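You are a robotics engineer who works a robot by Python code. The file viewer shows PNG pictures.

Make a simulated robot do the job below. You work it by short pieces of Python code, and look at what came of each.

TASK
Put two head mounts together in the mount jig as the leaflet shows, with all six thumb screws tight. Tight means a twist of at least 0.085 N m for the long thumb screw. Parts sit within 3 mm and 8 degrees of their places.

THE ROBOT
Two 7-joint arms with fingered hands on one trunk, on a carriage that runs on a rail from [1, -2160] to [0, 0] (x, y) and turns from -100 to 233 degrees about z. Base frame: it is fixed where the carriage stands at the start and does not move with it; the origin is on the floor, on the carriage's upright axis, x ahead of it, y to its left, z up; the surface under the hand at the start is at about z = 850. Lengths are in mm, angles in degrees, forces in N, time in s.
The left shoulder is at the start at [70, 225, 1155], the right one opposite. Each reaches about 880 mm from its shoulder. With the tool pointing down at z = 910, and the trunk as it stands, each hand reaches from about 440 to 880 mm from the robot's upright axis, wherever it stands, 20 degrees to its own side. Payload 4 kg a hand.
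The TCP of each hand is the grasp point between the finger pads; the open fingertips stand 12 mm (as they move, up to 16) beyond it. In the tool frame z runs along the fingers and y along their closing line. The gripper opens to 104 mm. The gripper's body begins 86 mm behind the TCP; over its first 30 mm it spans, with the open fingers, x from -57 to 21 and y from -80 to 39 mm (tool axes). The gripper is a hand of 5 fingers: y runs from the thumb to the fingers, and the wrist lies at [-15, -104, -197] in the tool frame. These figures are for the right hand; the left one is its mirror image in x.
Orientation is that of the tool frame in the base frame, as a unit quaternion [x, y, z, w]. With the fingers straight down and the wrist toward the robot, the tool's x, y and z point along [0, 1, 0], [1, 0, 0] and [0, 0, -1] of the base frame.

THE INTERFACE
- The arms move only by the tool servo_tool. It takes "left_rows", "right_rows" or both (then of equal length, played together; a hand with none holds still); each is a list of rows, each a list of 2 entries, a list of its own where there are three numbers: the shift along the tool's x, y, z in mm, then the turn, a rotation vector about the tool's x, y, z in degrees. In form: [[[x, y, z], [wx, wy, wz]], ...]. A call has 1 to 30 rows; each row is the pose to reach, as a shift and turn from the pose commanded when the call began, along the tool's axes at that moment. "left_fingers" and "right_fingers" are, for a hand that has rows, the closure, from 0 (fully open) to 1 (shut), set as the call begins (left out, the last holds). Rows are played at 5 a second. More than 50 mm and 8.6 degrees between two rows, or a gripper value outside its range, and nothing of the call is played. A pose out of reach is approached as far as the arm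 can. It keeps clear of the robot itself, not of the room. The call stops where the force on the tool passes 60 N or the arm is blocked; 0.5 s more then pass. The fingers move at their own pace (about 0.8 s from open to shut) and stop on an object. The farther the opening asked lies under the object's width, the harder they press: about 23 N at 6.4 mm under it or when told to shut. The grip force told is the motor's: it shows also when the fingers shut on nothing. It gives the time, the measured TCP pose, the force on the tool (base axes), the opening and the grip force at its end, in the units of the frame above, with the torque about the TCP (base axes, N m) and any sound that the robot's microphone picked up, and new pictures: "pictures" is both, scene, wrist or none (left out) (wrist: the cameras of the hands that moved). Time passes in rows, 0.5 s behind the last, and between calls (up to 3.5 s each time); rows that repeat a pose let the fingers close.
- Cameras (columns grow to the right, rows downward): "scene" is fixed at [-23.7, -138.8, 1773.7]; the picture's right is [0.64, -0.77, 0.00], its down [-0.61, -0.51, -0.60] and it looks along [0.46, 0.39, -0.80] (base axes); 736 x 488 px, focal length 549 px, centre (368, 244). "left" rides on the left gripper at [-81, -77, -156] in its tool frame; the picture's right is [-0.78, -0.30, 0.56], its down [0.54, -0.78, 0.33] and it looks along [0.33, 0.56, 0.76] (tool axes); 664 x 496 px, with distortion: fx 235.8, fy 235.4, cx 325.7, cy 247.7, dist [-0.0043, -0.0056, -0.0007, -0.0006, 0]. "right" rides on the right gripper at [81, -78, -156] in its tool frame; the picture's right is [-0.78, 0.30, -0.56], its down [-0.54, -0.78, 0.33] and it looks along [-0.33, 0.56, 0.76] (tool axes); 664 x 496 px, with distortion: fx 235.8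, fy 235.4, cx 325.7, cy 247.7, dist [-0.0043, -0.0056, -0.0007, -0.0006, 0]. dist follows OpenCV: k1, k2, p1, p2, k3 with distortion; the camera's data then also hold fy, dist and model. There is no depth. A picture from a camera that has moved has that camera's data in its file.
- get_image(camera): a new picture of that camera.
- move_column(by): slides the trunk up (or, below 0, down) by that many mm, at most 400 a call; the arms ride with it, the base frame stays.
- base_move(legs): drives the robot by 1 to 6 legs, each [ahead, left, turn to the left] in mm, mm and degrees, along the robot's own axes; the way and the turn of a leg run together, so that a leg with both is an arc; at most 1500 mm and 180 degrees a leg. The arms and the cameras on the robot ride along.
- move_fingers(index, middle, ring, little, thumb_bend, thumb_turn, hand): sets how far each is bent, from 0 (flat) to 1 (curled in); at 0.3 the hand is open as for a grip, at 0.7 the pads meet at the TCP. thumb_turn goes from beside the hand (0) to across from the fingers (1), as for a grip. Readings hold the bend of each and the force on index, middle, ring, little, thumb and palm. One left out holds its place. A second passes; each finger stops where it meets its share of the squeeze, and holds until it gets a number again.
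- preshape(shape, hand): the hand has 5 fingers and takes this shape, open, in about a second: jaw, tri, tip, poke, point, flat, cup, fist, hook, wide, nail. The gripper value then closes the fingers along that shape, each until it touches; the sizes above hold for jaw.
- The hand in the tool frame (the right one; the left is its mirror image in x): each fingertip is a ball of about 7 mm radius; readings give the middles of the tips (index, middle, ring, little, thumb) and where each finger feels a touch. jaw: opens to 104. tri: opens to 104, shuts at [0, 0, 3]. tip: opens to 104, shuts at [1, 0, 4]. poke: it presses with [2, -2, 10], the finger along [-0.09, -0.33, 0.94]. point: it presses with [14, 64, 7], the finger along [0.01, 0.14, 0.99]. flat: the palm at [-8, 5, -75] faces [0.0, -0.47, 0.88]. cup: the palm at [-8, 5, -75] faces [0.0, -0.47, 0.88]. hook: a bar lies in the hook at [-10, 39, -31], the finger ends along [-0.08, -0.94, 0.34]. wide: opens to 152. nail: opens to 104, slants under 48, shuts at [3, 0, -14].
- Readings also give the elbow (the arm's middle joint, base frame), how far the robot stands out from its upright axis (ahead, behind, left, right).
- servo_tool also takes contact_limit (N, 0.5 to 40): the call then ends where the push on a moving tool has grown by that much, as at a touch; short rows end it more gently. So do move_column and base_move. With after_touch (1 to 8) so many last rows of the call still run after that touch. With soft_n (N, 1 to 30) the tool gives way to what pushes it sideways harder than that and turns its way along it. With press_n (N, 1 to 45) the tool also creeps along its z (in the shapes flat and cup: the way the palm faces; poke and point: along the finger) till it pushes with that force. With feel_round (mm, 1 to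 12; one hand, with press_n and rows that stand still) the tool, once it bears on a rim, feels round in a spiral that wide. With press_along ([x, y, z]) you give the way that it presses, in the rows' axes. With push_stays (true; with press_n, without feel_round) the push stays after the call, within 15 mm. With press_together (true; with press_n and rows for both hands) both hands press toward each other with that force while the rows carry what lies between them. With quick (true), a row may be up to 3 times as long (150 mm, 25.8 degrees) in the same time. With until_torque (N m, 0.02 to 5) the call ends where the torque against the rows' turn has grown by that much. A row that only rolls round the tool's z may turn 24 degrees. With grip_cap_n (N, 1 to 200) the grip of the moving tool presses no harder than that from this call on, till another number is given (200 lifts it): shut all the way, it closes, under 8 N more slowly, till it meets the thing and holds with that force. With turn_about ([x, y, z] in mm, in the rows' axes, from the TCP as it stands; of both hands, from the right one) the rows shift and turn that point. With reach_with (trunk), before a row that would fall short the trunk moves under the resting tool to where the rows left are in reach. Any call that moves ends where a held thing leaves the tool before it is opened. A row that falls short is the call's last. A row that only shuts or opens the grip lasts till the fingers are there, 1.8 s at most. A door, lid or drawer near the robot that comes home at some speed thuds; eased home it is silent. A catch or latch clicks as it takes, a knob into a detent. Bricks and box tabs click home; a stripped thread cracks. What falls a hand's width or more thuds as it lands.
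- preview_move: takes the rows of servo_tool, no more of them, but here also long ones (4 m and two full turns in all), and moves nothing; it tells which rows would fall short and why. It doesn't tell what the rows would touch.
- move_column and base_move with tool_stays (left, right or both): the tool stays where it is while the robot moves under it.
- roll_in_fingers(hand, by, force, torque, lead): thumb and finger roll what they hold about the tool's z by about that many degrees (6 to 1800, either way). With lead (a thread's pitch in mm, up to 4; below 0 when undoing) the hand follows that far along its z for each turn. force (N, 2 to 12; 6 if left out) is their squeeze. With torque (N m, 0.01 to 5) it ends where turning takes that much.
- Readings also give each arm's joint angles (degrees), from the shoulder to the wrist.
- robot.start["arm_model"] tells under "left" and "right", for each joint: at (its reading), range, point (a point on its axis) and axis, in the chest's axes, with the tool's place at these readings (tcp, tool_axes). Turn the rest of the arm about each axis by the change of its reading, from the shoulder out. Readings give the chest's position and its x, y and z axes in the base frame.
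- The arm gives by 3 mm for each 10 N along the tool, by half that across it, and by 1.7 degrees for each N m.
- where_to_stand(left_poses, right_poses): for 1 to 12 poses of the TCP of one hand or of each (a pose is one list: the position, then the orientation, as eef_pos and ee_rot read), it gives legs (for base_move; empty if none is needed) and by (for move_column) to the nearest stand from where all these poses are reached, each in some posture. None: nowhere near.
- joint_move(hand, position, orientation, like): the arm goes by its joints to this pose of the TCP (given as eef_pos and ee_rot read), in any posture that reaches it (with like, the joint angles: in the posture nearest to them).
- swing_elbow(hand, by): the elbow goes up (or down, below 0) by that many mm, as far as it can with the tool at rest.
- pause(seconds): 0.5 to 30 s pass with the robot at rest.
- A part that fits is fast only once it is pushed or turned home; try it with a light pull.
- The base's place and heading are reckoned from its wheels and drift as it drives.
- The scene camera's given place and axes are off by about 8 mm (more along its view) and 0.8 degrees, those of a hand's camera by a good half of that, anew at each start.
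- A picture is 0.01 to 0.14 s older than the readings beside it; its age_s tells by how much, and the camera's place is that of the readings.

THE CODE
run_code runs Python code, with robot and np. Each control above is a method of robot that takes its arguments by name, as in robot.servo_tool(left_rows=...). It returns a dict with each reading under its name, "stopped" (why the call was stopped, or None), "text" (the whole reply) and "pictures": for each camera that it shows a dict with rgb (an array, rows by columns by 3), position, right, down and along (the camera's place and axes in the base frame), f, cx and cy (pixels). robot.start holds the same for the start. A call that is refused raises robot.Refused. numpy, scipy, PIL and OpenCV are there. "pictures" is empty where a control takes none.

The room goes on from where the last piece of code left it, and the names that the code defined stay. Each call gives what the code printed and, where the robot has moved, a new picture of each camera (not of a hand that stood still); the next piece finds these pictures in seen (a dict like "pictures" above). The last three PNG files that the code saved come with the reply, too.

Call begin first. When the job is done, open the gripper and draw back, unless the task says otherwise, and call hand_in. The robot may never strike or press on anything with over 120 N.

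Request:
begin()

```text
The code runs in /workdir/runs/start0.
time: 0.0
left_eef_pos: [428.2, 450.3, 1183.9]
left_ee_rot: [0.707, 0.707, 0.0, 0.0]
left_wrist_force: [-0.1, 0.1, 0.5]
left_wrist_torque: [-0.03, -0.01, -0.01]
left_opening: 103.6
left_grip_force: 0.1
left_shape: jaw
left_bend: [0.3, 0.3, 0.3, 0.3, 0.3, 0.97]
left_finger forces: [0.0, 0.0, 0.1, 0.0, 0.0, 0.0]
left_fingertips: [[-6.3, 58.2, 3.0], [10.7, 59.5, 3.2], [27.7, 60.4, -1.0], [43.2, 56.8, -18.9], [0.4, -59.3, 2.7]]
left_joint angles: [17.8, 97.6, 18.4, 108.8, 96.5, -86.8, 21.1]
left_elbow: [73.6, 559.0, 1209.7]
right_eef_pos: [617.6, 6.1, 1166.4]
right_ee_rot: [0.707, 0.707, -0.001, 0.0]
right_wrist_force: [-0.1, 0.5, 0.0]
right_wrist_torque: [-0.02, -0.01, 0.04]
right_opening: 103.5
right_grip_force: 0.1
right_shape: jaw
right_bend: [0.3, 0.3, 0.3, 0.3, 0.3, 0.97]
right_finger forces: [0.0, 0.0, 0.1, 0.0, 0.1, 0.0]
right_fingertips: [[5.8, 57.7, 3.3], [-11.5, 59.4, 3.9], [-28.2, 58.8, 0.0], [-42.7, 56.5, -19.2], [0.0, -59.3, 1.7]]
right_joint angles: [107.7, 13.7, -79.2, 78.9, -109.5, 92.1, -117.0]
right_elbow: [387.7, -285.4, 1260.2]
trunk travel left (down, up): [-650.0, 290.0]
robot x, y, heading: [-0.7, 0.5, 0.2]
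stands out: [694.0, 228.0, 628.0, 2380.0]
chest position: [-0.2, -0.3, 1154.2]
chest axes: [[1.0, 0.0, 0.0], [0.0, 1.0, 0.0], [0.0, 0.0, 1.0]]
at 0 s; pictures: scene, right, left
```

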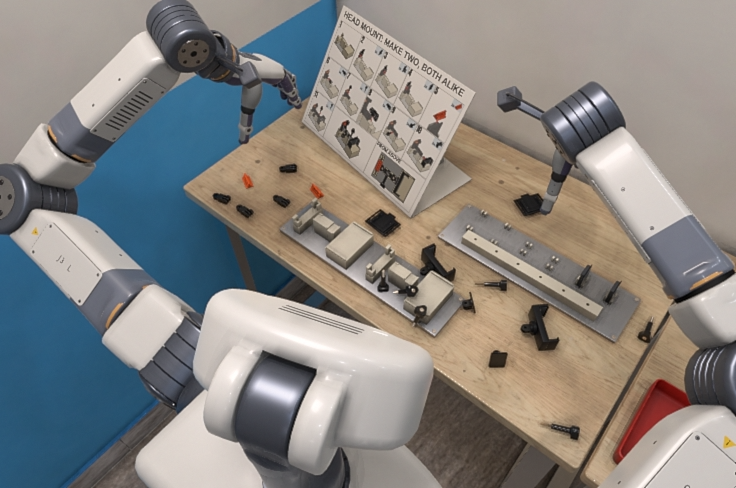

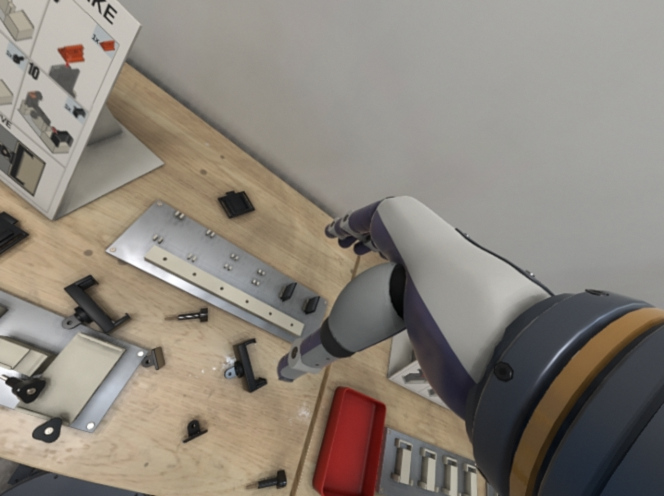

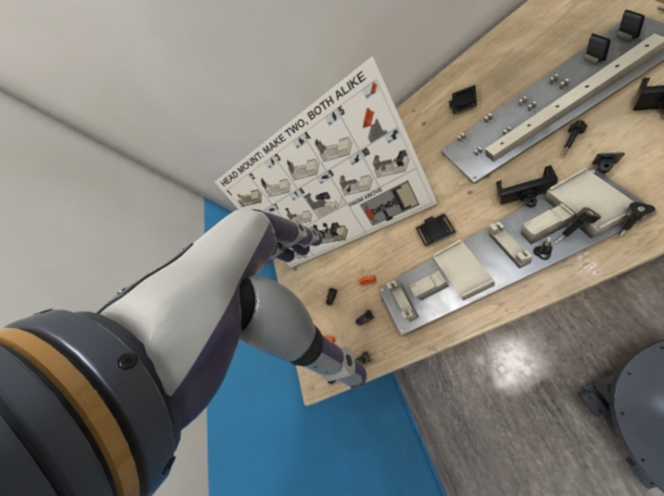

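```python
import numpy as np, cv2, os, json, time
from PIL import Image
print(os.getcwd())
print({k:(type(v)) for k,v in robot.start.items()})
print(robot.start['arm_model'])
for k,p in robot.start['pictures'].items():
    print(k,{a:b for a,b in p.items() if a!='rgb'})
im=Image.fromarray(robot.start['pictures']['scene']['rgb'])
im.crop((280,0,500,230)).resize((1100,1150),Image.LANCZOS).save('a.png')
im.crop((180,140,680,460)).resize((1500,960),Image.LANCZOS).save('b.png')
print([x for x in dir(robot) if not x.startswith('_')])
```

```text
/workdir/runs/start0
{'stopped': <class 'NoneType'>, 'text': <class 'str'>, 'time': <class 'float'>, 'left_eef_pos': <class 'list'>, 'left_ee_rot': <class 'list'>, 'left_wrist_force': <class 'list'>, 'left_wrist_torque': <class 'list'>, 'left_opening': <class 'float'>, 'left_grip_force': <class 'float'>, 'left_shape': <class 'str'>, 'left_bend': <class 'list'>, 'left_finger forces': <class 'list'>, 'left_fingertips': <class 'list'>, 'left_joint angles': <class 'list'>, 'left_elbow': <class 'list'>, 'right_eef_pos': <class 'list'>, 'right_ee_rot': <class 'list'>, 'right_wrist_force': <class 'list'>, 'right_wrist_torque': <class 'list'>, 'right_opening': <class 'float'>, 'right_grip_force': <class 'float'>, 'right_shape': <class 'str'>, 'right_bend': <class 'list'>, 'right_finger forces': <class 'list'>, 'right_fingertips': <class 'list'>, 'right_joint angles': <class 'list'>, 'right_elbow': <class 'list'>, 'trunk travel left (down, up)': <class 'list'>, 'robot x, y, heading': <class 'list'>, 'stands out': <class 'list'>, 'chest position': <class 'list'>, 'chest axes': <class 'list'>, 'pictures': <class 'dict'>, 'arm_model': <class 'dict'>}
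{'left': {'at': [17.84, 97.6, 18.38, 108.84, 96.51, -86.81, 21.1], 'range': [[-66.0, 170.0], [-23.0, 147.0], [-147.0, 147.0], [2.0, 144.0], [-164.0, 164.0], [-115.0, 115.0], [-172.0, 172.0]], 'point': [[70.0, 155.0, 0.0], [70.0, 225.0, 0.0], [65.8, 326.1, 12.8], [72.3, 561.2, 54.6], [156.4, 542.9, 113.6], [325.6, 464.6, 225.9], [358.7, 464.6, 182.0]], 'axis': [[0.0, -1.0, 0.0], [0.9519, 0.0, 0.3064], [0.0405, -0.9912, -0.1259], [0.5884, 0.1255, -0.7988], [-0.7774, 0.3595, -0.5161], [-0.2876, -0.9329, -0.2166], [-0.6018, 0.0001, 0.7987]], 'slides': [False, False, False, False, False, False, False], 'tcp': [430.0, 449.6, 28.7], 'tool_axes': [[0.0002, 1.0, 0.0], [1.0, -0.0002, -0.0001], [-0.0001, 0.0, -1.0]]}, 'right': {'at': [107.75, 13.67, -79.16, 78.88, -109.49, 92.12, -116.97], 'range': [[-66.0, 170.0], [-23.0, 147.0], [-147.0, 147.0], [2.0, 144.0], [-164.0, 164.0], [-115.0, 115.0], [-172.0, 172.0]], 'point': [[70.0, -155.0, 0.0], [70.0, -225.0, 0.0], [164.4, -249.1, 30.2], [387.9, -286.3, 105.7], [440.1, -203.4, 141.5], [513.9, -9.5, 207.3], [547.0, -9.5, 163.4]], 'axis': [[0.0, -1.0, 0.0], [0.3049, 0.0, -0.9524], [0.9254, -0.2363, 0.2962], [-0.3418, -0.1827, 0.9219], [0.3391, 0.8908, 0.3023], [-0.7122, 0.4531, -0.5361], [0.6016, 0.0004, -0.7988]], 'slides': [False, False, False, False, False, False, False], 'tcp': [618.3, 5.6, 10.0], 'tool_axes': [[-0.0006, 1.0, 0.0001], [1.0, 0.0006, -0.0003], [-0.0003, 0.0001, -1.0]]}}
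scene {'position': array([ -23.7, -138.8, 1773.7]), 'right': array([ 0.6397, -0.7686,  0.    ]), 'down': array([-0.6122, -0.5095, -0.6046]), 'along': array([ 0.4647,  0.3867, -0.7965]), 'f': 548.8, 'cx': 368.0, 'cy': 244.0, 'age_s': 0.097}
right {'position': array([ 540.4,   87.5, 1320.9]), 'right': array([ 0.2961, -0.7773,  0.5551]), 'down': array([-0.7776, -0.5337, -0.3325]), 'along': array([ 0.5546, -0.3332, -0.7624]), 'f': 235.8, 'cx': 325.7, 'cy': 247.7, 'fy': 235.4, 'dist': array([-0.0043, -0.0056, -0.0007, -0.0006,  0.    ]), 'model': 'radial', 'age_s': 0.124}
left {'position': array([ 353.5,  367.8, 1338.7]), 'right': array([-0.2955, -0.7757, -0.5577]), 'down': array([-0.7773,  0.5347, -0.3318]), 'along': array([ 0.5555,  0.3354, -0.7609]), 'f': 235.8, 'cx': 325.7, 'cy': 247.7, 'fy': 235.4, 'dist': array([-0.0043, -0.0056, -0.0007, -0.0006,  0.    ]), 'model': 'radial', 'age_s': 0.106}
['Refused', 'start']
at 0 s; pictures: a.png, b.png
```

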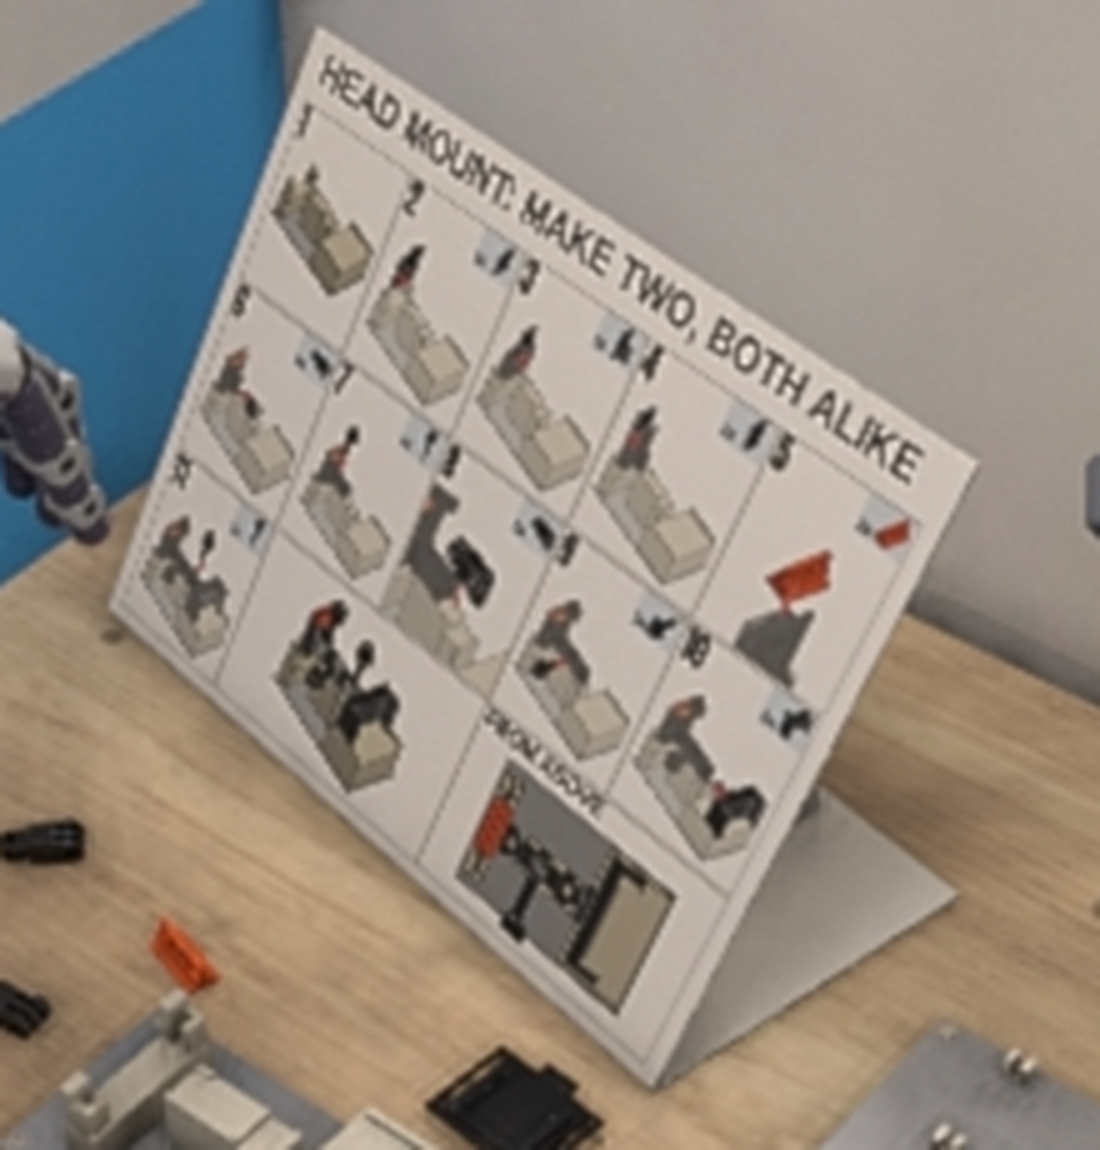

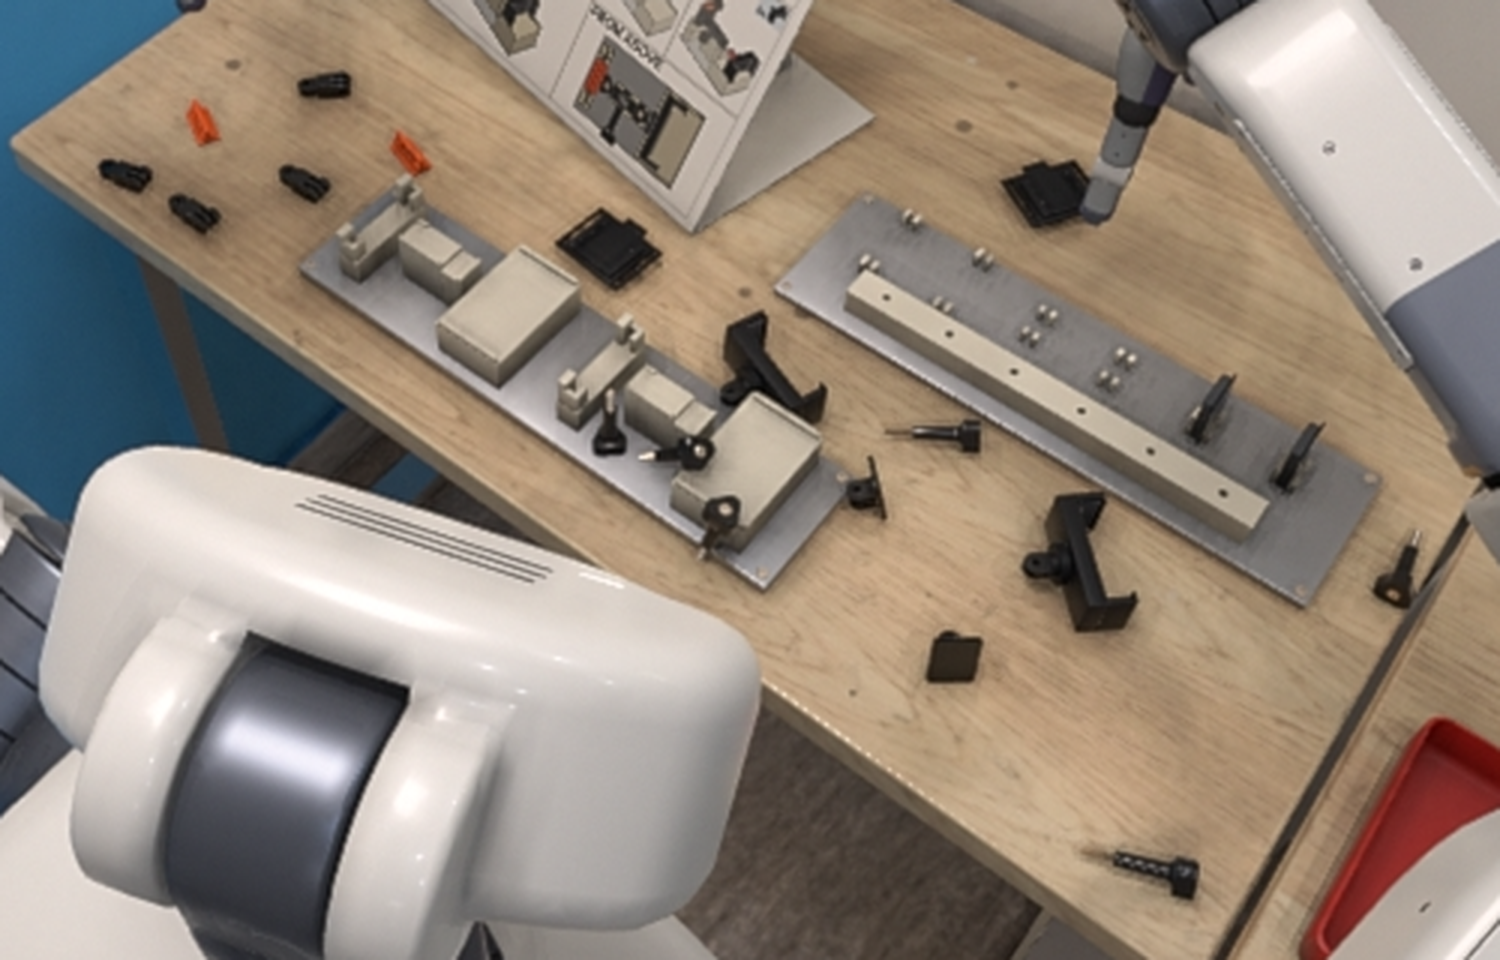

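```python
lib = r'''
import numpy as np, cv2, os, json, time, pickle
from PIL import Image, ImageDraw
from scipy.spatial.transform import Rotation as Rot
from scipy.optimize import least_squares
np.set_printoptions(precision=2, suppress=True, linewidth=160)
A=lambda *a: np.array(a[0] if len(a)==1 else a,float)
def unit(v):
    v=np.array(v,float); return v/np.linalg.norm(v)
def Rz(d): return Rot.from_euler('z',d,degrees=True).as_matrix()
def Rx(d): return Rot.from_euler('x',d,degrees=True).as_matrix()
def Ry(d): return Rot.from_euler('y',d,degrees=True).as_matrix()
def Rv(v,d): return Rot.from_rotvec(unit(v)*np.radians(d)).as_matrix()
R0=np.array([[0,1,0],[1,0,0],[0,0,-1.]])
def down(yaw): return Rz(yaw)@R0   # tool y points along heading yaw
def Kof(p):
    return np.array([[p['f'],0,p['cx']],[0,p.get('fy',p['f']),p['cy']],[0,0,1.]]), np.array(p.get('dist',np.zeros(5)),float)
def Rc(p):
    M=np.array([p['right'],p['down'],p['along']],float).T
    u,s,vt=np.linalg.svd(M); return u@vt
def ray(p,uv):
    K,D=Kof(p); uv=np.array(uv,float).reshape(-1,1,2)
    n=cv2.undistortPoints(uv,K,D).reshape(-1,2)
    d=np.c_[n,np.ones(len(n))]@Rc(p).T
    d/=np.linalg.norm(d,axis=1)[:,None]
    return d if len(d)>1 else d[0]
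def onz(p,uv,z):
    d=np.atleast_2d(ray(p,uv)); o=np.array(p['position'],float)
    P=o+d*((z-o[2])/d[:,2])[:,None]
    return P if len(P)>1 else P[0]
def onplane(p,uv,P0,n):
    d=np.atleast_2d(ray(p,uv)); o=np.array(p['position'],float); n=np.array(n,float)
    P=o+d*(((np.array(P0)-o)@n)/(d@n))[:,None]
    return P if len(P)>1 else P[0]
def proj(p,P):
    P=np.array(P,float); sh=P.shape
    K,D=Kof(p); X=(P.reshape(-1,3)-p['position'])@Rc(p)
    x=X[:,0]/X[:,2]; y=X[:,1]/X[:,2]; r2=x*x+y*y
    k=1+D[0]*r2+D[1]*r2*r2
    xd=x*k+2*D[2]*x*y+D[3]*(r2+2*x*x); yd=y*k+D[2]*(r2+2*y*y)+2*D[3]*x*y
    uv=np.c_[K[0,0]*xd+K[0,2],K[1,1]*yd+K[1,2]]
    uv[(X[:,2]<=1)|(r2>5)]=-1e4
    return uv.reshape(sh[:-1]+(2,))
def tri(obs):
    M=np.zeros((3,3)); b=np.zeros(3)
    for p,uv in obs:
        d=ray(p,uv); Q=np.eye(3)-np.outer(d,d); M+=Q; b+=Q@np.array(p['position'])
    P=np.linalg.solve(M,b)
    return P,[np.round(np.linalg.norm(proj(p,P)-np.array(uv)),1) for p,uv in obs]
'''
open('/workdir/lib1.py','w').write(lib); exec(lib)
S=robot.start['pictures']
sc=S['scene']
for n,uv in dict(leafBL=(302,122),leafBR=(411,217),tabNL=(184,188),tabNR=(578,474),jigNL=(280,229),jigNR=(435,336),jigFR=(462,298),rackNL=(439,236),rackNR=(614,341),rackFR=(640,299),rackFL=(469,205)).items():
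    print(n,onz(sc,uv,850))
print(tri([(sc,(344,5)),(S['left'],(214,178))]))
print(tri([(sc,(475,92)),(S['left'],(374,57)),(S['right'],(141,24))]))
print(tri([(sc,(411,217)),(S['left'],(438,204)),(S['right'],(53,220))]))
```

```text
leafBL [707.16 687.72 850.  ]
leafBR [632.79 284.75 850.  ]
tabNL [369.4  736.65 850.  ]
tabNR [ 374.78 -245.18  850.  ]
jigNL [424.98 481.65 850.  ]
jigNR [429.15  74.66 850.  ]
jigFR [531.    82.37 850.  ]
rackNL [628.76 206.82 850.  ]
rackNR [ 634.02 -187.72  850.  ]
rackFR [ 752.68 -187.58  850.  ]
rackFL [743.59 206.27 850.  ]
(array([ 827.89,  642.97, 1131.25]), [np.float64(2.5), np.float64(2.5)])
(array([ 784.71,  268.12, 1109.84]), [np.float64(3.8), np.float64(2.0), np.float64(11.7)])
(array([642.34, 299.48, 841.68]), [np.float64(4.5), np.float64(0.6), np.float64(9.2)])
at 0 s; pictures: none, as the robot has not moved
```

```python
lib2 = r'''
if 'ST' not in globals(): ST=dict(robot.start)
if 'PICS' not in globals(): PICS={}
if 'LOG' not in globals(): LOG=[]
def upd(r):
    global LAST
    LAST=r
    for k,v in r.items():
        if k not in('pictures','text'): ST[k]=v
    LOG.append({k:v for k,v in r.items() if k not in('pictures',)})
    return r
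def pose(h): return A(ST[h+'_eef_pos']), Rot.from_quat(ST[h+'_ee_rot']).as_matrix()
def quat(R): return [float(x) for x in Rot.from_matrix(R).as_quat()]
def F(h): return A(ST[h+'_wrist_force'])
def TQ(h): return A(ST[h+'_wrist_torque'])
def tips(h):
    p,R=pose(h); return p+A(ST[h+'_fingertips'])@R.T
def rel(p0,Ra,p,R):
    return [[float(x) for x in Ra.T@(A(p)-p0)],[float(x) for x in np.degrees(Rot.from_matrix(Ra.T@R).as_rotvec())]]
def interp(p0,Ra,p,R,step,astep):
    rv=Rot.from_matrix(Ra.T@R).as_rotvec()
    n=max(1,int(np.ceil(np.linalg.norm(A(p)-p0)/step-1e-6)),int(np.ceil(np.degrees(np.linalg.norm(rv))/astep-1e-6)))
    return [(p0+(A(p)-p0)*k/n, Ra@Rot.from_rotvec(rv*k/n).as_matrix()) for k in range(1,n+1)]
def show(h):
    p,R=pose(h)
    print(f"t={ST['time']:.0f} {h} p={p} z={R[:,2]} y={R[:,1]} F={F(h)} T={TQ(h)} open={ST[h+'_opening']} grip={ST[h+'_grip_force']} ff={ST[h+'_finger forces']} stop={ST['stopped']}")
def servo(h,rows,fingers=None,**kw):
    a={h+'_rows':rows}
    if fingers is not None: a[h+'_fingers']=float(fingers)
    return upd(robot.servo_tool(**a,**kw))
def goto(h,p=None,R=None,step=30,astep=7,fingers=None,hold=0,**kw):
    p0,Ra=pose(h)
    if p is None: p=p0
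    if R is None: R=Ra
    while True:
        p0,Ra=pose(h)
        L=interp(p0,Ra,p,R,step,astep); L+= [L[-1]]*hold
        rows=[rel(p0,Ra,*x) for x in L[:30]]
        r=servo(h,rows,fingers,**kw)
        if r['stopped']: print('STOP',h,r['stopped']); return r
        if len(L)<=30: return r
def preview(h,p,R):
    p0,Ra=pose(h)
    r=robot.preview_move(**{h+'_rows':[rel(p0,Ra,p,R)]})
    return r['text']
def snap(cam,name=None):
    r=robot.get_image(camera=cam)
    p=dict(r['pictures'][cam])
    if cam!='scene':
        p['tcp'],p['Rt']=pose(cam); p['tips']=A(ST[cam+'_fingertips'])
    p['cam']=cam; p['base']=list(ST['robot x, y, heading'])
    if name: PICS[name]=p
    return p
CAM={'left':(A(-81,-77,-156),A([[-0.78,-0.30,0.56],[0.54,-0.78,0.33],[0.33,0.56,0.76]]).T),
     'right':(A(81,-78,-156),A([[-0.78,0.30,-0.56],[-0.54,-0.78,0.33],[-0.33,0.56,0.76]]).T)}
def save(img,name,scale=1,gamma=None):
    if isinstance(img,dict): img=img['rgb']
    img=np.asarray(img)
    if gamma: img=(255*(img/255.)**gamma)
    img=np.clip(img,0,255).astype(np.uint8)
    if scale!=1: img=cv2.resize(img,None,fx=scale,fy=scale,interpolation=cv2.INTER_CUBIC)
    Image.fromarray(img).save(name)
def planeview(p,O,U,V,ur,vr,res,interp_=cv2.INTER_CUBIC):
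    us=np.arange(ur[0],ur[1],res); vs=np.arange(vr[0],vr[1],res)
    P=A(O)+us[None,:,None]*A(U)+vs[:,None,None]*A(V)
    uv=proj(p,P).astype(np.float32)
    return cv2.remap(p['rgb'],uv[...,0],uv[...,1],interp_)
'''
open('/workdir/lib2.py','w').write(lib2); exec(lib2)
for h in ('left','right'):
    p,R=pose(h); c=S[h]
    CAM[h]=(R.T@(c['position']-p),R.T@Rc(c)); print(CAM[h])
print(preview('left',[560,430,1050],down(0)))
r=robot.get_image(camera='left'); print(r.keys(), r['text'])
```

```text
(array([ -82.5,  -74.7, -154.8]), array([[-0.78,  0.53,  0.34],
       [-0.3 , -0.78,  0.56],
       [ 0.56,  0.33,  0.76]]))
(array([  81.18,  -77.42, -154.51]), array([[-0.78, -0.53, -0.33],
       [ 0.3 , -0.78,  0.56],
       [-0.55,  0.33,  0.76]]))
every row is in reach
left fingertips at the last pose, as now bent (base frame): [[620.0, 423.0, 1047.0], [621.0, 440.0, 1046.0], [622.0, 457.0, 1050.0], [619.0, 472.0, 1069.0], [503.0, 429.0, 1048.0]]
dict_keys(['stopped', 'text', 'taken', 'pictures']) taken
at 0 s; pictures: scene
```

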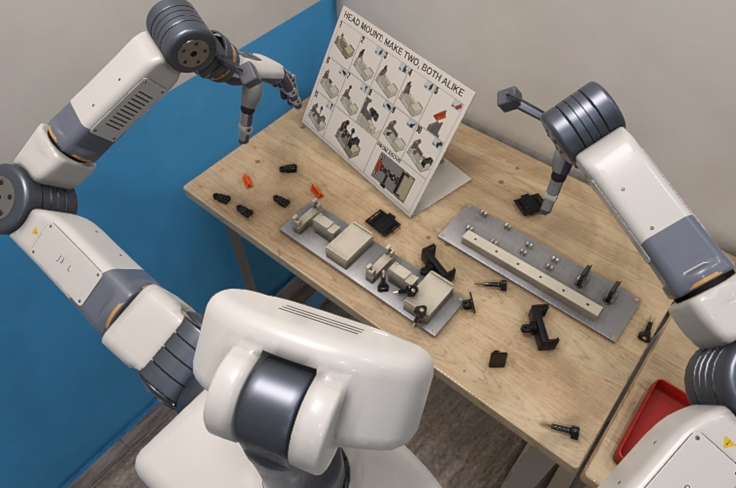

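```python
lib3=r'''
CAM['left']=(A(-81,-77,-156),CAM['left'][1]); CAM['right']=(A(81,-77.5,-156),CAM['right'][1])
def lookpose(h,cpos,target,px=(326,248),up=(0,0,1),roll=0):
    d=unit(A(target)-A(cpos)); r=unit(np.cross(d,A(up))); dn=np.cross(d,r)
    W=np.array([r,dn,d]).T
    dc=unit([(px[0]-325.7)/235.8,(px[1]-247.7)/235.4,1]); rc=unit(np.cross(dc,[0,-1,0])); dnc=np.cross(dc,rc)
    C=np.array([rc,dnc,dc]).T
    Rcam=W@Rz(roll)@C.T
    R=Rcam@CAM[h][1].T
    return A(cpos)-R@CAM[h][0],R
def wrist(h,p,R): return p+R@A(-15 if h=='right' else 15,-104,-197)
'''
open('/workdir/lib3.py','w').write(lib3); exec(lib3)
LC=A(740,475,985); LN=unit([-0.88,0.15,0.45])
for roll in (0,20,-20):
    p,R=lookpose('left',LC+LN*260,LC,(430,200),roll=roll)
    print(roll,p,R[:,2],R[:,1],wrist('left',p,R),(p-LC)@LN); print(preview('left',p,R))
```

```text
0 [638.54 568.39 969.23] [ 0.49 -0.29 -0.82] [0.85 0.36 0.38] [ 450.47  601.5  1084.93] 96.22825159394328
every row is in reach
left fingertips at the last pose, as now bent (base frame): [[692.0, 582.0, 991.0], [691.0, 597.0, 984.0], [686.0, 614.0, 980.0], [672.0, 632.0, 988.0], [591.0, 546.0, 945.0]]
20 [654.74 584.   995.71] [ 0.5  -0.11 -0.86] [0.86 0.08 0.5 ] [ 465.36  611.24 1110.79] 96.22825159394337
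every row is in reach
left fingertips at the last pose, as now bent (base frame): [[708.0, 582.0, 1023.0], [709.0, 599.0, 1020.0], [708.0, 616.0, 1022.0], [695.0, 633.0, 1034.0], [607.0, 578.0, 964.0]]
-20 [624.36 543.26 949.89] [ 0.51 -0.45 -0.73] [0.79 0.58 0.2 ] [ 436.66  582.27 1064.33] 96.22825159394336
every row is in reach
left fingertips at the last pose, as now bent (base frame): [[676.0, 571.0, 963.0], [671.0, 582.0, 951.0], [664.0, 596.0, 943.0], [647.0, 613.0, 947.0], [580.0, 508.0, 937.0]]
at 0 s; pictures: scene
```

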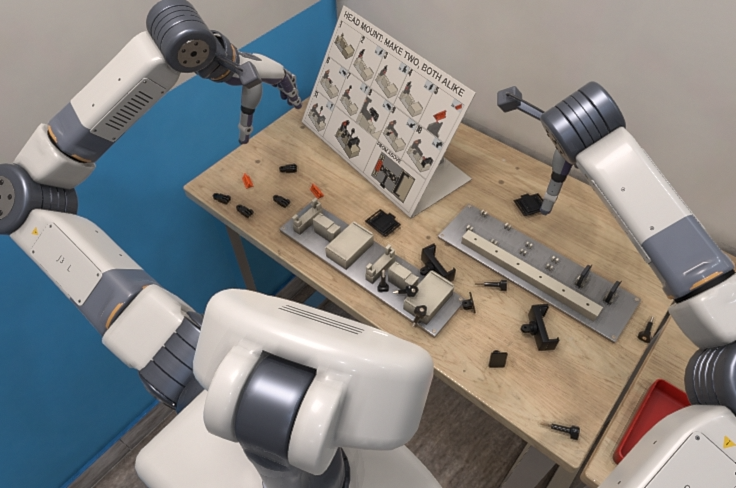

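```python
r=upd(robot.preshape(shape='fist',hand='left')); print(r['text'])
p,R=lookpose('left',LC+LN*260,LC,(430,200),roll=0)
goto('left',p+A(-60,-30,100),R); show('left'); print(ST['left_elbow'])
a=snap('left','L0')
goto('left',p,R); show('left'); print(ST['left_elbow'],p)
a=snap('left','L1'); save(a,'a.png',2)
print(a['position'],a['tcp']+a['Rt']@CAM['left'][0],p+R@CAM['left'][0])
```

```text
time: 1.6
left_eef_pos: [428.1, 450.3, 1184.0]
left_ee_rot: [0.707, 0.707, 0.0, 0.0]
left_wrist_force: [-0.6, 0.5, -0.4]
left_wrist_torque: [-0.01, 0.0, 0.0]
left_opening: 0.0
left_grip_force: 0.1
left_shape: fist
left_bend: [0.97, 0.96, 0.97, 0.96, 0.87, 0.64]
left_finger forces: [0.0, 0.0, 0.0, 0.0, 0.1, 0.1]
left_fingertips: [[-4.7, -6.0, -53.3], [9.8, -7.5, -52.0], [24.9, -10.6, -58.2], [38.2, -10.2, -61.9], [-20.6, 21.3, -20.4]]
left_joint angles: [17.9, 97.6, 18.4, 108.9, 96.5, -86.8, 21.1]
left_elbow: [73.6, 559.0, 1209.7]
right_eef_pos: [617.5, 6.1, 1166.5]
right_ee_rot: [0.707, 0.707, -0.001, 0.0]
right_wrist_force: [1.0, 0.6, 0.1]
right_wrist_torque: [0.02, 0.05, 0.01]
right_opening: 103.5
right_grip_force: 0.0
right_shape: jaw
right_bend: [0.3, 0.3, 0.3, 0.3, 0.3, 0.97]
right_finger forces: [0.1, 0.1, 0.1, 0.0, 0.1, 0.0]
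right_fingertips: [[5.8, 57.7, 3.3], [-11.5, 59.4, 3.9], [-28.2, 58.8, 0.0], [-42.7, 56.5, -19.2], [0.0, -59.3, 1.7]]
right_joint angles: [107.7, 13.7, -79.2, 78.9, -109.5, 92.1, -117.0]
right_elbow: [387.7, -285.4, 1260.2]
trunk travel left (down, up): [-650.0, 290.0]
robot x, y, heading: [-0.7, 0.5, 0.2]
stands out: [694.0, 228.0, 628.0, 2380.0]
chest position: [-0.3, -0.3, 1154.2]
chest axes: [[1.0, 0.0, 0.0001], [0.0, 1.0, 0.0], [-0.0001, 0.0, 1.0]]
t=4 left p=[ 580.4  538.9 1068.6] z=[ 0.49 -0.29 -0.82] y=[0.85 0.35 0.38] F=[-0.3  0.2  0.1] T=[ 0.   -0.01  0.01] open=0.0 grip=0.0 ff=[0.0, 0.0, 0.0, 0.0, 0.1, 0.1] stop=None
[131.7, 521.3, 1005.8]
t=5 left p=[640.1 568.6 969.9] z=[ 0.49 -0.28 -0.82] y=[0.85 0.36 0.39] F=[0.3 0.2 0. ] T=[-0.01 -0.01  0.  ] open=0.0 grip=0.1 ff=[0.1, 0.0, 0.1, 0.1, 0.0, 0.1] stop=None
[166.7, 498.6, 977.7] [638.54 568.39 969.23]
[ 511.2  511.5 1102.3] [ 512.81  513.14 1102.37] [ 511.13  514.01 1102.04]
at 5 s; pictures: scene, left, a.png
```

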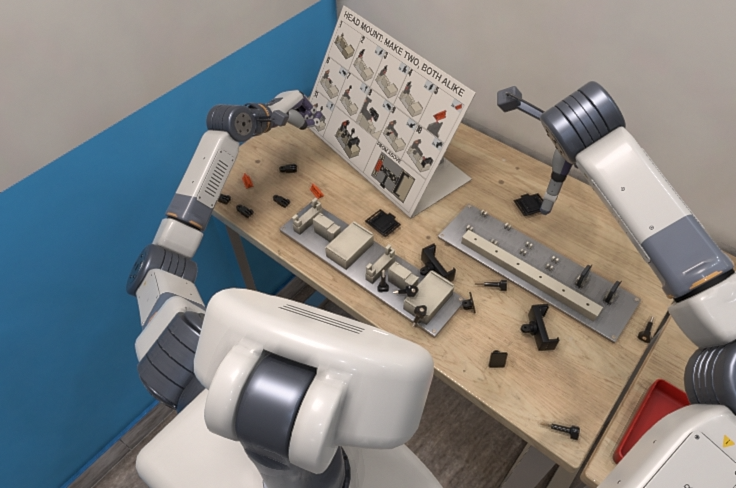

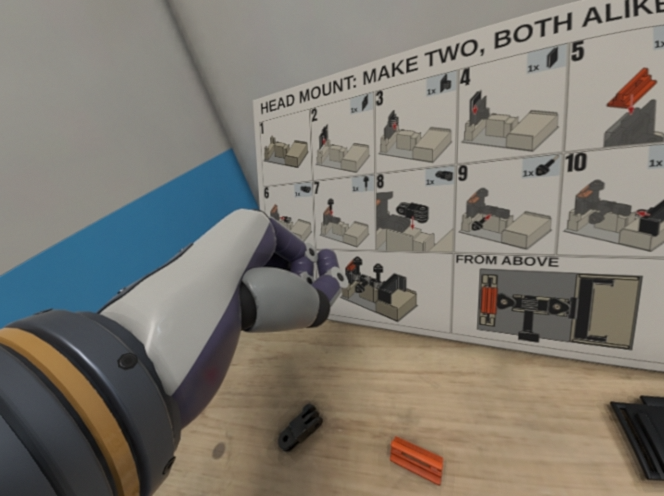

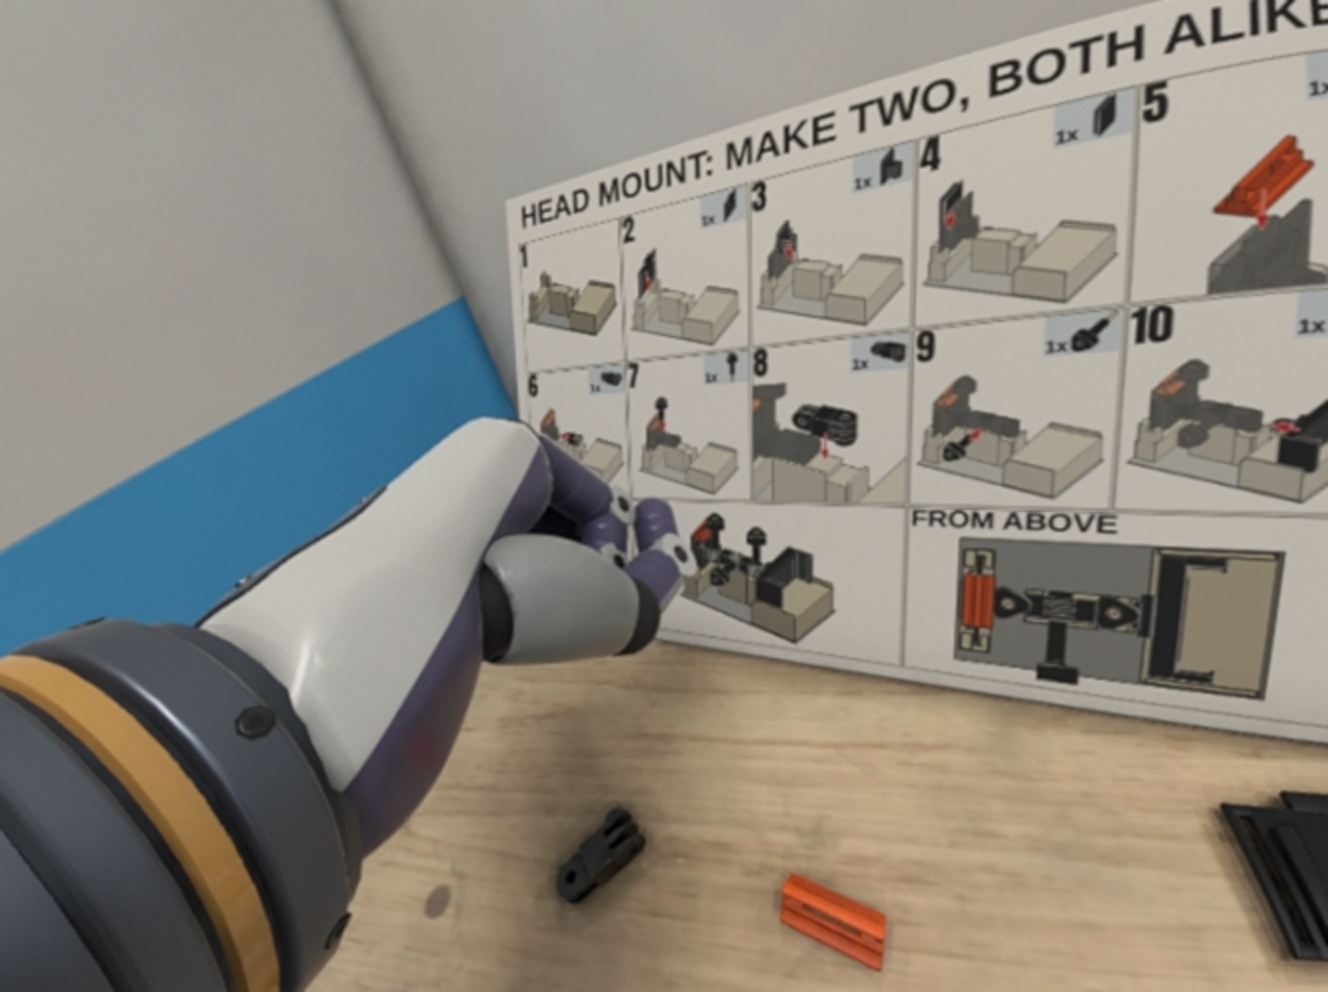

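```python
def matchtri(pa,pb,maskfn=None,ratio=0.8,up=2,maxerr=2.0):
    sift=cv2.SIFT_create(contrastThreshold=0.02)
    def kp(p):
        g=cv2.cvtColor(p['rgb'],cv2.COLOR_RGB2GRAY); g=cv2.resize(g,None,fx=up,fy=up,interpolation=cv2.INTER_CUBIC)
        k,d=sift.detectAndCompute(g,None); return (np.array([x.pt for x in k])+0.5)/up-0.5,d
    ka,da=kp(pa); kb,db=kp(pb)
    m=cv2.BFMatcher().knnMatch(da,db,k=2)
    out=[]
    for x,y in m:
        if x.distance<ratio*y.distance:
            P,e=tri([(pa,ka[x.queryIdx]),(pb,kb[x.trainIdx])])
            if max(e)<maxerr: out.append((P,ka[x.queryIdx],kb[x.trainIdx],max(e)))
    return out
o=matchtri(PICS['L0'],PICS['L1'])
P=np.array([x[0] for x in o]); sel=(abs((P-LC)@LN)<40)&(P[:,2]>870)&(np.linalg.norm(P-LC,axis=1)<260)
Q=P[sel]; print(len(Q))
for it in range(4):
    c=Q.mean(0); n=np.linalg.svd(Q-c)[2][2]; d=(Q-c)@n; Q=Q[abs(d)<2.5*d.std()]
n*=np.sign(n@LN); print(c,n,d.std(),len(Q))
L1=PICS['L1']
for nm,uv in dict(TL=(253,100),B=(500,346),BR=(660,371)).items(): print(nm,onplane(L1,uv,c,n))
LN=n; LU=unit(np.cross([0,0,1],LN)); LV=np.cross(LU,LN); LO=onplane(L1,(253,100),c,n); print(LU,LV,LO)
save(planeview(PICS['L0'],LO,LU,LV,(-20,430),(-20,330),0.4),'a.png')
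```

```text
440
[ 763.52  452.3  1014.15] [-0.85  0.17  0.51] 1.4264742975481997 389
TL [ 866.26  674.18 1110.64]
B [662.86 421.61 856.18]
BR [639.7  312.46 854.52]
[-0.2  -0.98  0.  ] [-0.5   0.1  -0.86] [ 866.26  674.18 1110.64]
at 5 s; pictures: a.png
```

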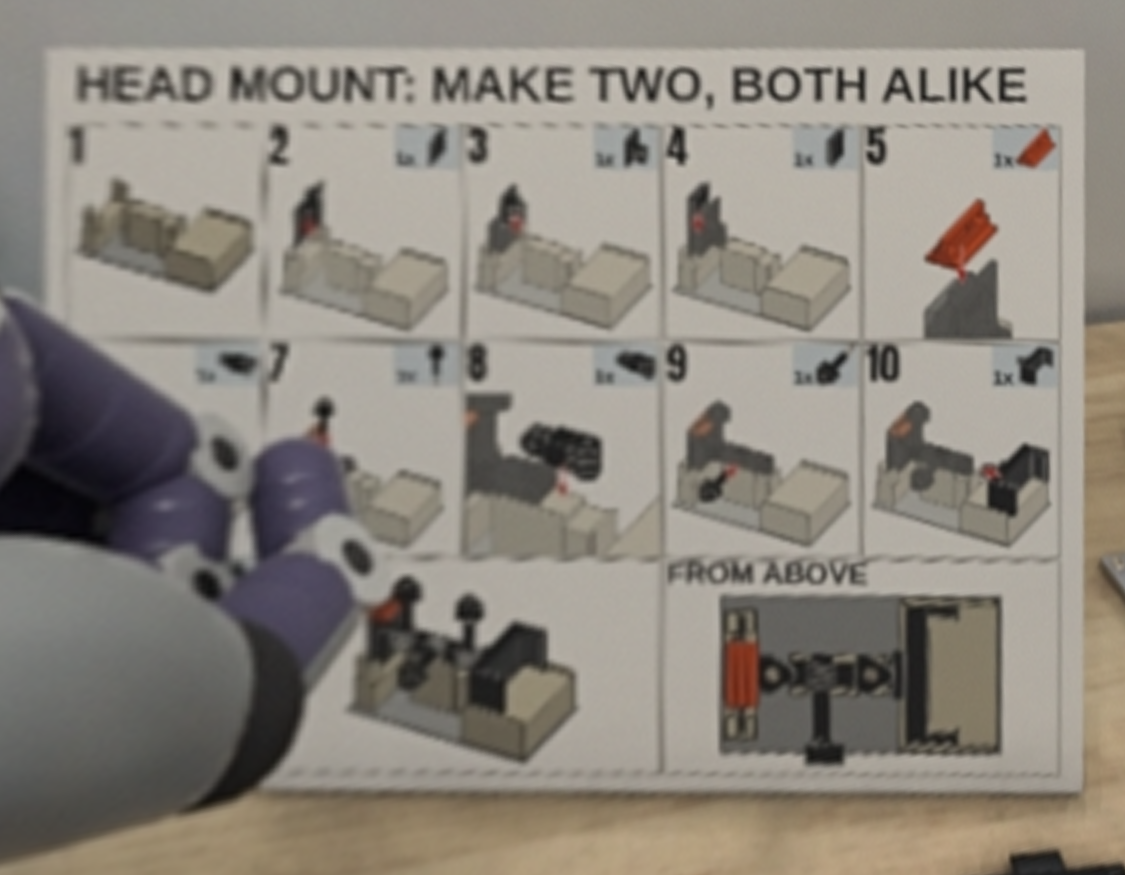

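```python
lib4=r'''
AM=robot.start['arm_model']
def fk(h,q,chest=None):
    m=AM[h]; R=np.eye(3); t=np.zeros(3); pts=[]; axs=[]
    for i in range(7):
        a=unit(m['axis'][i]); c=A(m['point'][i])
        pts.append(R@c+t); axs.append(R@a)
        Ri=Rot.from_rotvec(a*np.radians(q[i]-m['at'][i])).as_matrix()
        t=t+R@(c-Ri@c); R=R@Ri
    if chest is None: chest=(A(ST['chest position']),A(ST['chest axes']).T)
    c0,C=chest
    return c0+C@(R@A(m['tcp'])+t), C@R@A(m['tool_axes']).T, c0+np.array(pts)@C.T, np.array(axs)@C.T
def ik(h,p,R,q0=None,chest=None,margin=3,iters=60):
    q=A(ST[h+'_joint angles'] if q0 is None else q0).copy(); rg=A(AM[h]['range']); lo=rg[:,0]+margin; hi=rg[:,1]-margin
    for it in range(iters):
        pp,RR,pts,axs=fk(h,q,chest)
        e=np.r_[(A(p)-pp)/300,Rot.from_matrix(R@RR.T).as_rotvec()]
        if np.linalg.norm(e)<1e-3: break
        J=np.r_[np.cross(axs,pp-pts).T/300,axs.T]
        w=np.ones(7)
        for k in range(3):
            Jw=J*w; dq=w*(Jw.T@np.linalg.solve(Jw@Jw.T+2e-3*np.eye(6),e))
            bad=((q<=lo+1e-6)&(dq<0))|((q>=hi-1e-6)&(dq>0))
            if not bad.any(): break
            w[bad]=0
        dq=np.degrees(dq); dq*=min(1,15/max(1e-9,abs(dq).max()))
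        q=np.clip(q+dq,lo,hi)
    return q,np.linalg.norm(e),pts
'''
open('/workdir/lib4.py','w').write(lib4); exec(lib4)
print(fk('left',ST['left_joint angles'])[:3],pose('left'))
handpts=np.array([[x,y,z] for x in(-28,58) for y in(-52,41) for z in(-129,-12)],float)
def clear_leaf(p,R):
    d=((p+handpts@R.T)-LO)@LN
    dz=(p+handpts@R.T)[:,2]-860
    w=wrist('left',p,R); cpos=p+R@CAM['left'][0]
    return min(d.min(),(w-LO)@LN-60,(cpos-LO)@LN-40),min(dz.min(),w[2]-860-70,cpos[2]-860-40)
def fakecam(h,p,R):
    Rm=R@CAM[h][1]; return dict(position=p+R@CAM[h][0],right=Rm[:,0],down=Rm[:,1],along=Rm[:,2],f=235.8,fy=235.4,cx=325.7,cy=247.7)
rng=np.random.default_rng(0)
def bestview(u,v,half=40,N=2500,cl=30):
    T=LO+u*LU+v*LV; cands=[]
    for i in range(N):
        d=unit(LN+rng.normal(size=3)*0.3); dist=rng.uniform(80,170)
        p,R=lookpose('left',T+d*dist,T,(rng.uniform(420,570),rng.uniform(90,260)),roll=rng.uniform(-50,50))
        c1,c2=clear_leaf(p,R)
        if c1<cl or c2<40: continue
        c=fakecam('left',p,R)
        uv=proj(c,[T+a*half*LU+b*half*LV for a in(-1,1) for b in(-1,1)])
        if uv[:,0].max()>660 or uv[:,1].min()<3 or uv[:,1].max()>490 or uv[:,0].min()<250 or any((x<350 and y>205) for x,y in uv): continue
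        J=proj(c,[T+LU,T+LV])-proj(c,T); s=np.linalg.svd(J)[1]
        cands.append((s[1]**0.7*s[0]**0.3,p,R))
    cands.sort(key=lambda x:-x[0])
    for s,p,R in cands[:60]:
        q,e,pts=ik('left',p,R,margin=8)
        if e<2e-3 and pts[3][2]>960 and pts[3][1]<620: return s,p,R,q,pts[3]
VW={}
for j in range(3):
    for i in range(5):
        b=bestview(47+80*i,73+86*j); VW[i,j]=b
        print(i,j,None if b is None else (round(b[0],2),b[1],b[2][:,2],b[3].round(),b[4]))
```

```text
(array([638.63, 566.95, 968.87]), array([[-0.18,  0.85,  0.49],
       [ 0.89,  0.36, -0.29],
       [-0.42,  0.38, -0.82]]), array([[  69.7 ,  154.7 , 1153.81],
       [  69.7 ,  224.7 , 1153.81],
       [  93.54,  305.93, 1096.92],
       [ 166.38,  497.71,  974.55],
       [ 257.84,  540.52, 1000.84],
       [ 449.97,  599.3 , 1084.51],
       [ 499.74,  598.6 , 1061.16]])) (array([640.1, 568.6, 969.9]), array([[-0.19,  0.85,  0.49],
       [ 0.89,  0.36, -0.28],
       [-0.42,  0.39, -0.82]]))
0 0 (np.float64(1.75), array([729.06, 680.83, 984.29]), array([ 0.44, -0.09, -0.9 ]), array([ 72.,  41., -13.,  30.,  15., -56.,  49.]), array([ 323.2 ,  443.2 , 1090.49]))
1 0 (np.float64(2.08), array([ 750.21,  679.67, 1039.41]), array([ 0.37,  0.26, -0.89]), array([ 70.,  43., -20.,  38.,  21., -45.,  14.]), array([ 313.18,  452.94, 1085.69]))
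2 0 (np.float64(2.04), array([ 721.12,  585.78, 1031.32]), array([ 0.23,  0.31, -0.92]), array([ 60.,  43., -22.,  65.,   8., -70.,  34.]), array([ 300.31,  449.25, 1042.4 ]))
3 0 (np.float64(1.98), array([ 710.95,  521.09, 1041.61]), array([ 0.51,  0.27, -0.82]), array([ 43.,  40., -10.,  87.,   2., -65.,  43.]), array([261.8 , 442.53, 975.86]))
4 0 (np.float64(2.0), array([ 695.85,  436.08, 1059.79]), array([ 0.3 ,  0.43, -0.85]), array([ 54.,  37., -27.,  91.,  -5., -88.,  42.]), array([ 305.64,  419.88, 1004.64]))
0 1 (np.float64(1.87), array([717.39, 750.71, 953.57]), array([ 0.47,  0.25, -0.85]), array([ 61.,  45.,  -9.,  28.,  29., -26.,   5.]), array([ 291.4 ,  463.53, 1054.68]))
1 1 (np.float64(1.98), array([731.48, 679.87, 995.96]), array([ 0.56,  0.6 , -0.58]), array([ 41.,  37.,   5.,  59.,  -7., -20.,  12.]), array([261.15, 432.89, 964.01]))
2 1 (np.float64(2.07), array([699.03, 597.81, 979.03]), array([ 0.34,  0.43, -0.84]), array([ 42.,  40., -11.,  75.,  -8., -63.,  43.]), array([259.9 , 441.4 , 972.47]))
3 1 (np.float64(2.04), array([668.68, 529.87, 977.36]), array([ 0.33,  0.39, -0.86]), array([ 36.,  45., -13.,  91.,   2., -70.,  37.]), array([228.25, 460.41, 965.88]))
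4 1 (np.float64(1.95), array([611.42, 401.73, 942.77]), array([-0.29,  0.06, -0.96]), array([  78.,   46.,  -72.,   79.,   47., -107.,   73.]), array([ 314.46,  457.21, 1108.5 ]))
0 2 (np.float64(1.72), array([669.18, 761.44, 940.33]), array([ 0.05,  0.45, -0.89]), array([ 64.,  46., -22.,  33.,  10., -46.,  13.]), array([ 292.66,  465.88, 1063.58]))
1 2 (np.float64(1.22), array([611.31, 593.  , 893.35]), array([-0.04,  0.04, -1.  ]), array([  52.,   37.,  -16.,   59.,   -3., -100.,   71.]), array([ 297.48,  427.31, 1001.87]))
2 2 None
3 2 None
4 2 (np.float64(1.81), array([620.85, 459.57, 913.48]), array([ 0.09,  0.38, -0.92]), array([ 34.,  48., -23.,  99.,  14., -81.,  28.]), array([216.01, 473.57, 973.04]))
at 5 s; pictures: none, as the robot has not moved
```

```python
def lineyz(obs):
    M=[];b=[]
    for p,uv in obs:
        d=ray(p,uv); n=unit([d[2],-d[1]]); M.append(n); b.append(n@p['position'][1:])
    return np.linalg.lstsq(np.array(M),np.array(b),rcond=None)[0]
print('wall y,z',lineyz([(sc,(0,192)),(sc,(200,77)),(L1,(0,276)),(L1,(232,150))]))
print('corner',tri([(L1,(232,150)),(S['left'],(204,198))]))
def via(h,p,R,back=60):
    p0,Ra=pose(h)
    goto(h,(p0+p)/2+LN*back,interp(p0,Ra,p,R,1e9,1e9)[0][1] if False else Ra@Rot.from_rotvec(0.5*Rot.from_matrix(Ra.T@R).as_rotvec()).as_matrix(),step=40)
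    return goto(h,p,R,step=20)
pan={}
for k in [(4,0),(3,0),(2,0)]:
    s,p,R,q,el=VW[k]; via('left',p,R); show('left'); print(ST['left_elbow'])
    a=snap('left','pan%d%d'%k)
    pan[k]=planeview(a,LO,LU,LV,(47+80*k[0]-55,47+80*k[0]+55),(73+86*k[1]-55,73+86*k[1]+55),0.12)
    save(pan[k],'p%d%d.png'%k,gamma=0.7)
```

```text
wall y,z [ 785.05 1050.24]
corner (array([ 997.6 ,  824.19, 1041.33]), [np.float64(1.5), np.float64(1.0)])
t=8 left p=[ 695.9  435.4 1059.8] z=[ 0.3   0.43 -0.85] y=[0.71 0.5  0.5 ] F=[ 0.2 -0.3 -0.4] T=[-0.01  0.04 -0.03] open=0.0 grip=0.3 ff=[0.1, 0.0, 0.1, 0.0, 0.0, 0.0] stop=None
[304.1, 421.8, 1006.2]
t=10 left p=[ 710.   521.6 1040.7] z=[ 0.51  0.27 -0.82] y=[0.64 0.53 0.56] F=[-0.5 -0.5 -0.5] T=[-0.02  0.02 -0.03] open=0.0 grip=0.1 ff=[0.0, 0.0, 0.1, 0.0, 0.0, 0.0] stop=None
[258.0, 458.4, 995.0]
t=12 left p=[ 720.4  584.2 1030.4] z=[ 0.23  0.31 -0.92] y=[0.72 0.59 0.37] F=[ 0.2  0.  -0.2] T=[ 0.    0.03 -0.02] open=0.0 grip=0.0 ff=[0.0, 0.1, 0.0, 0.1, 0.1, 0.1] stop=None
[301.3, 451.4, 1044.1]
at 12 s; pictures: scene, left, p40.png, p30.png, p20.png
```

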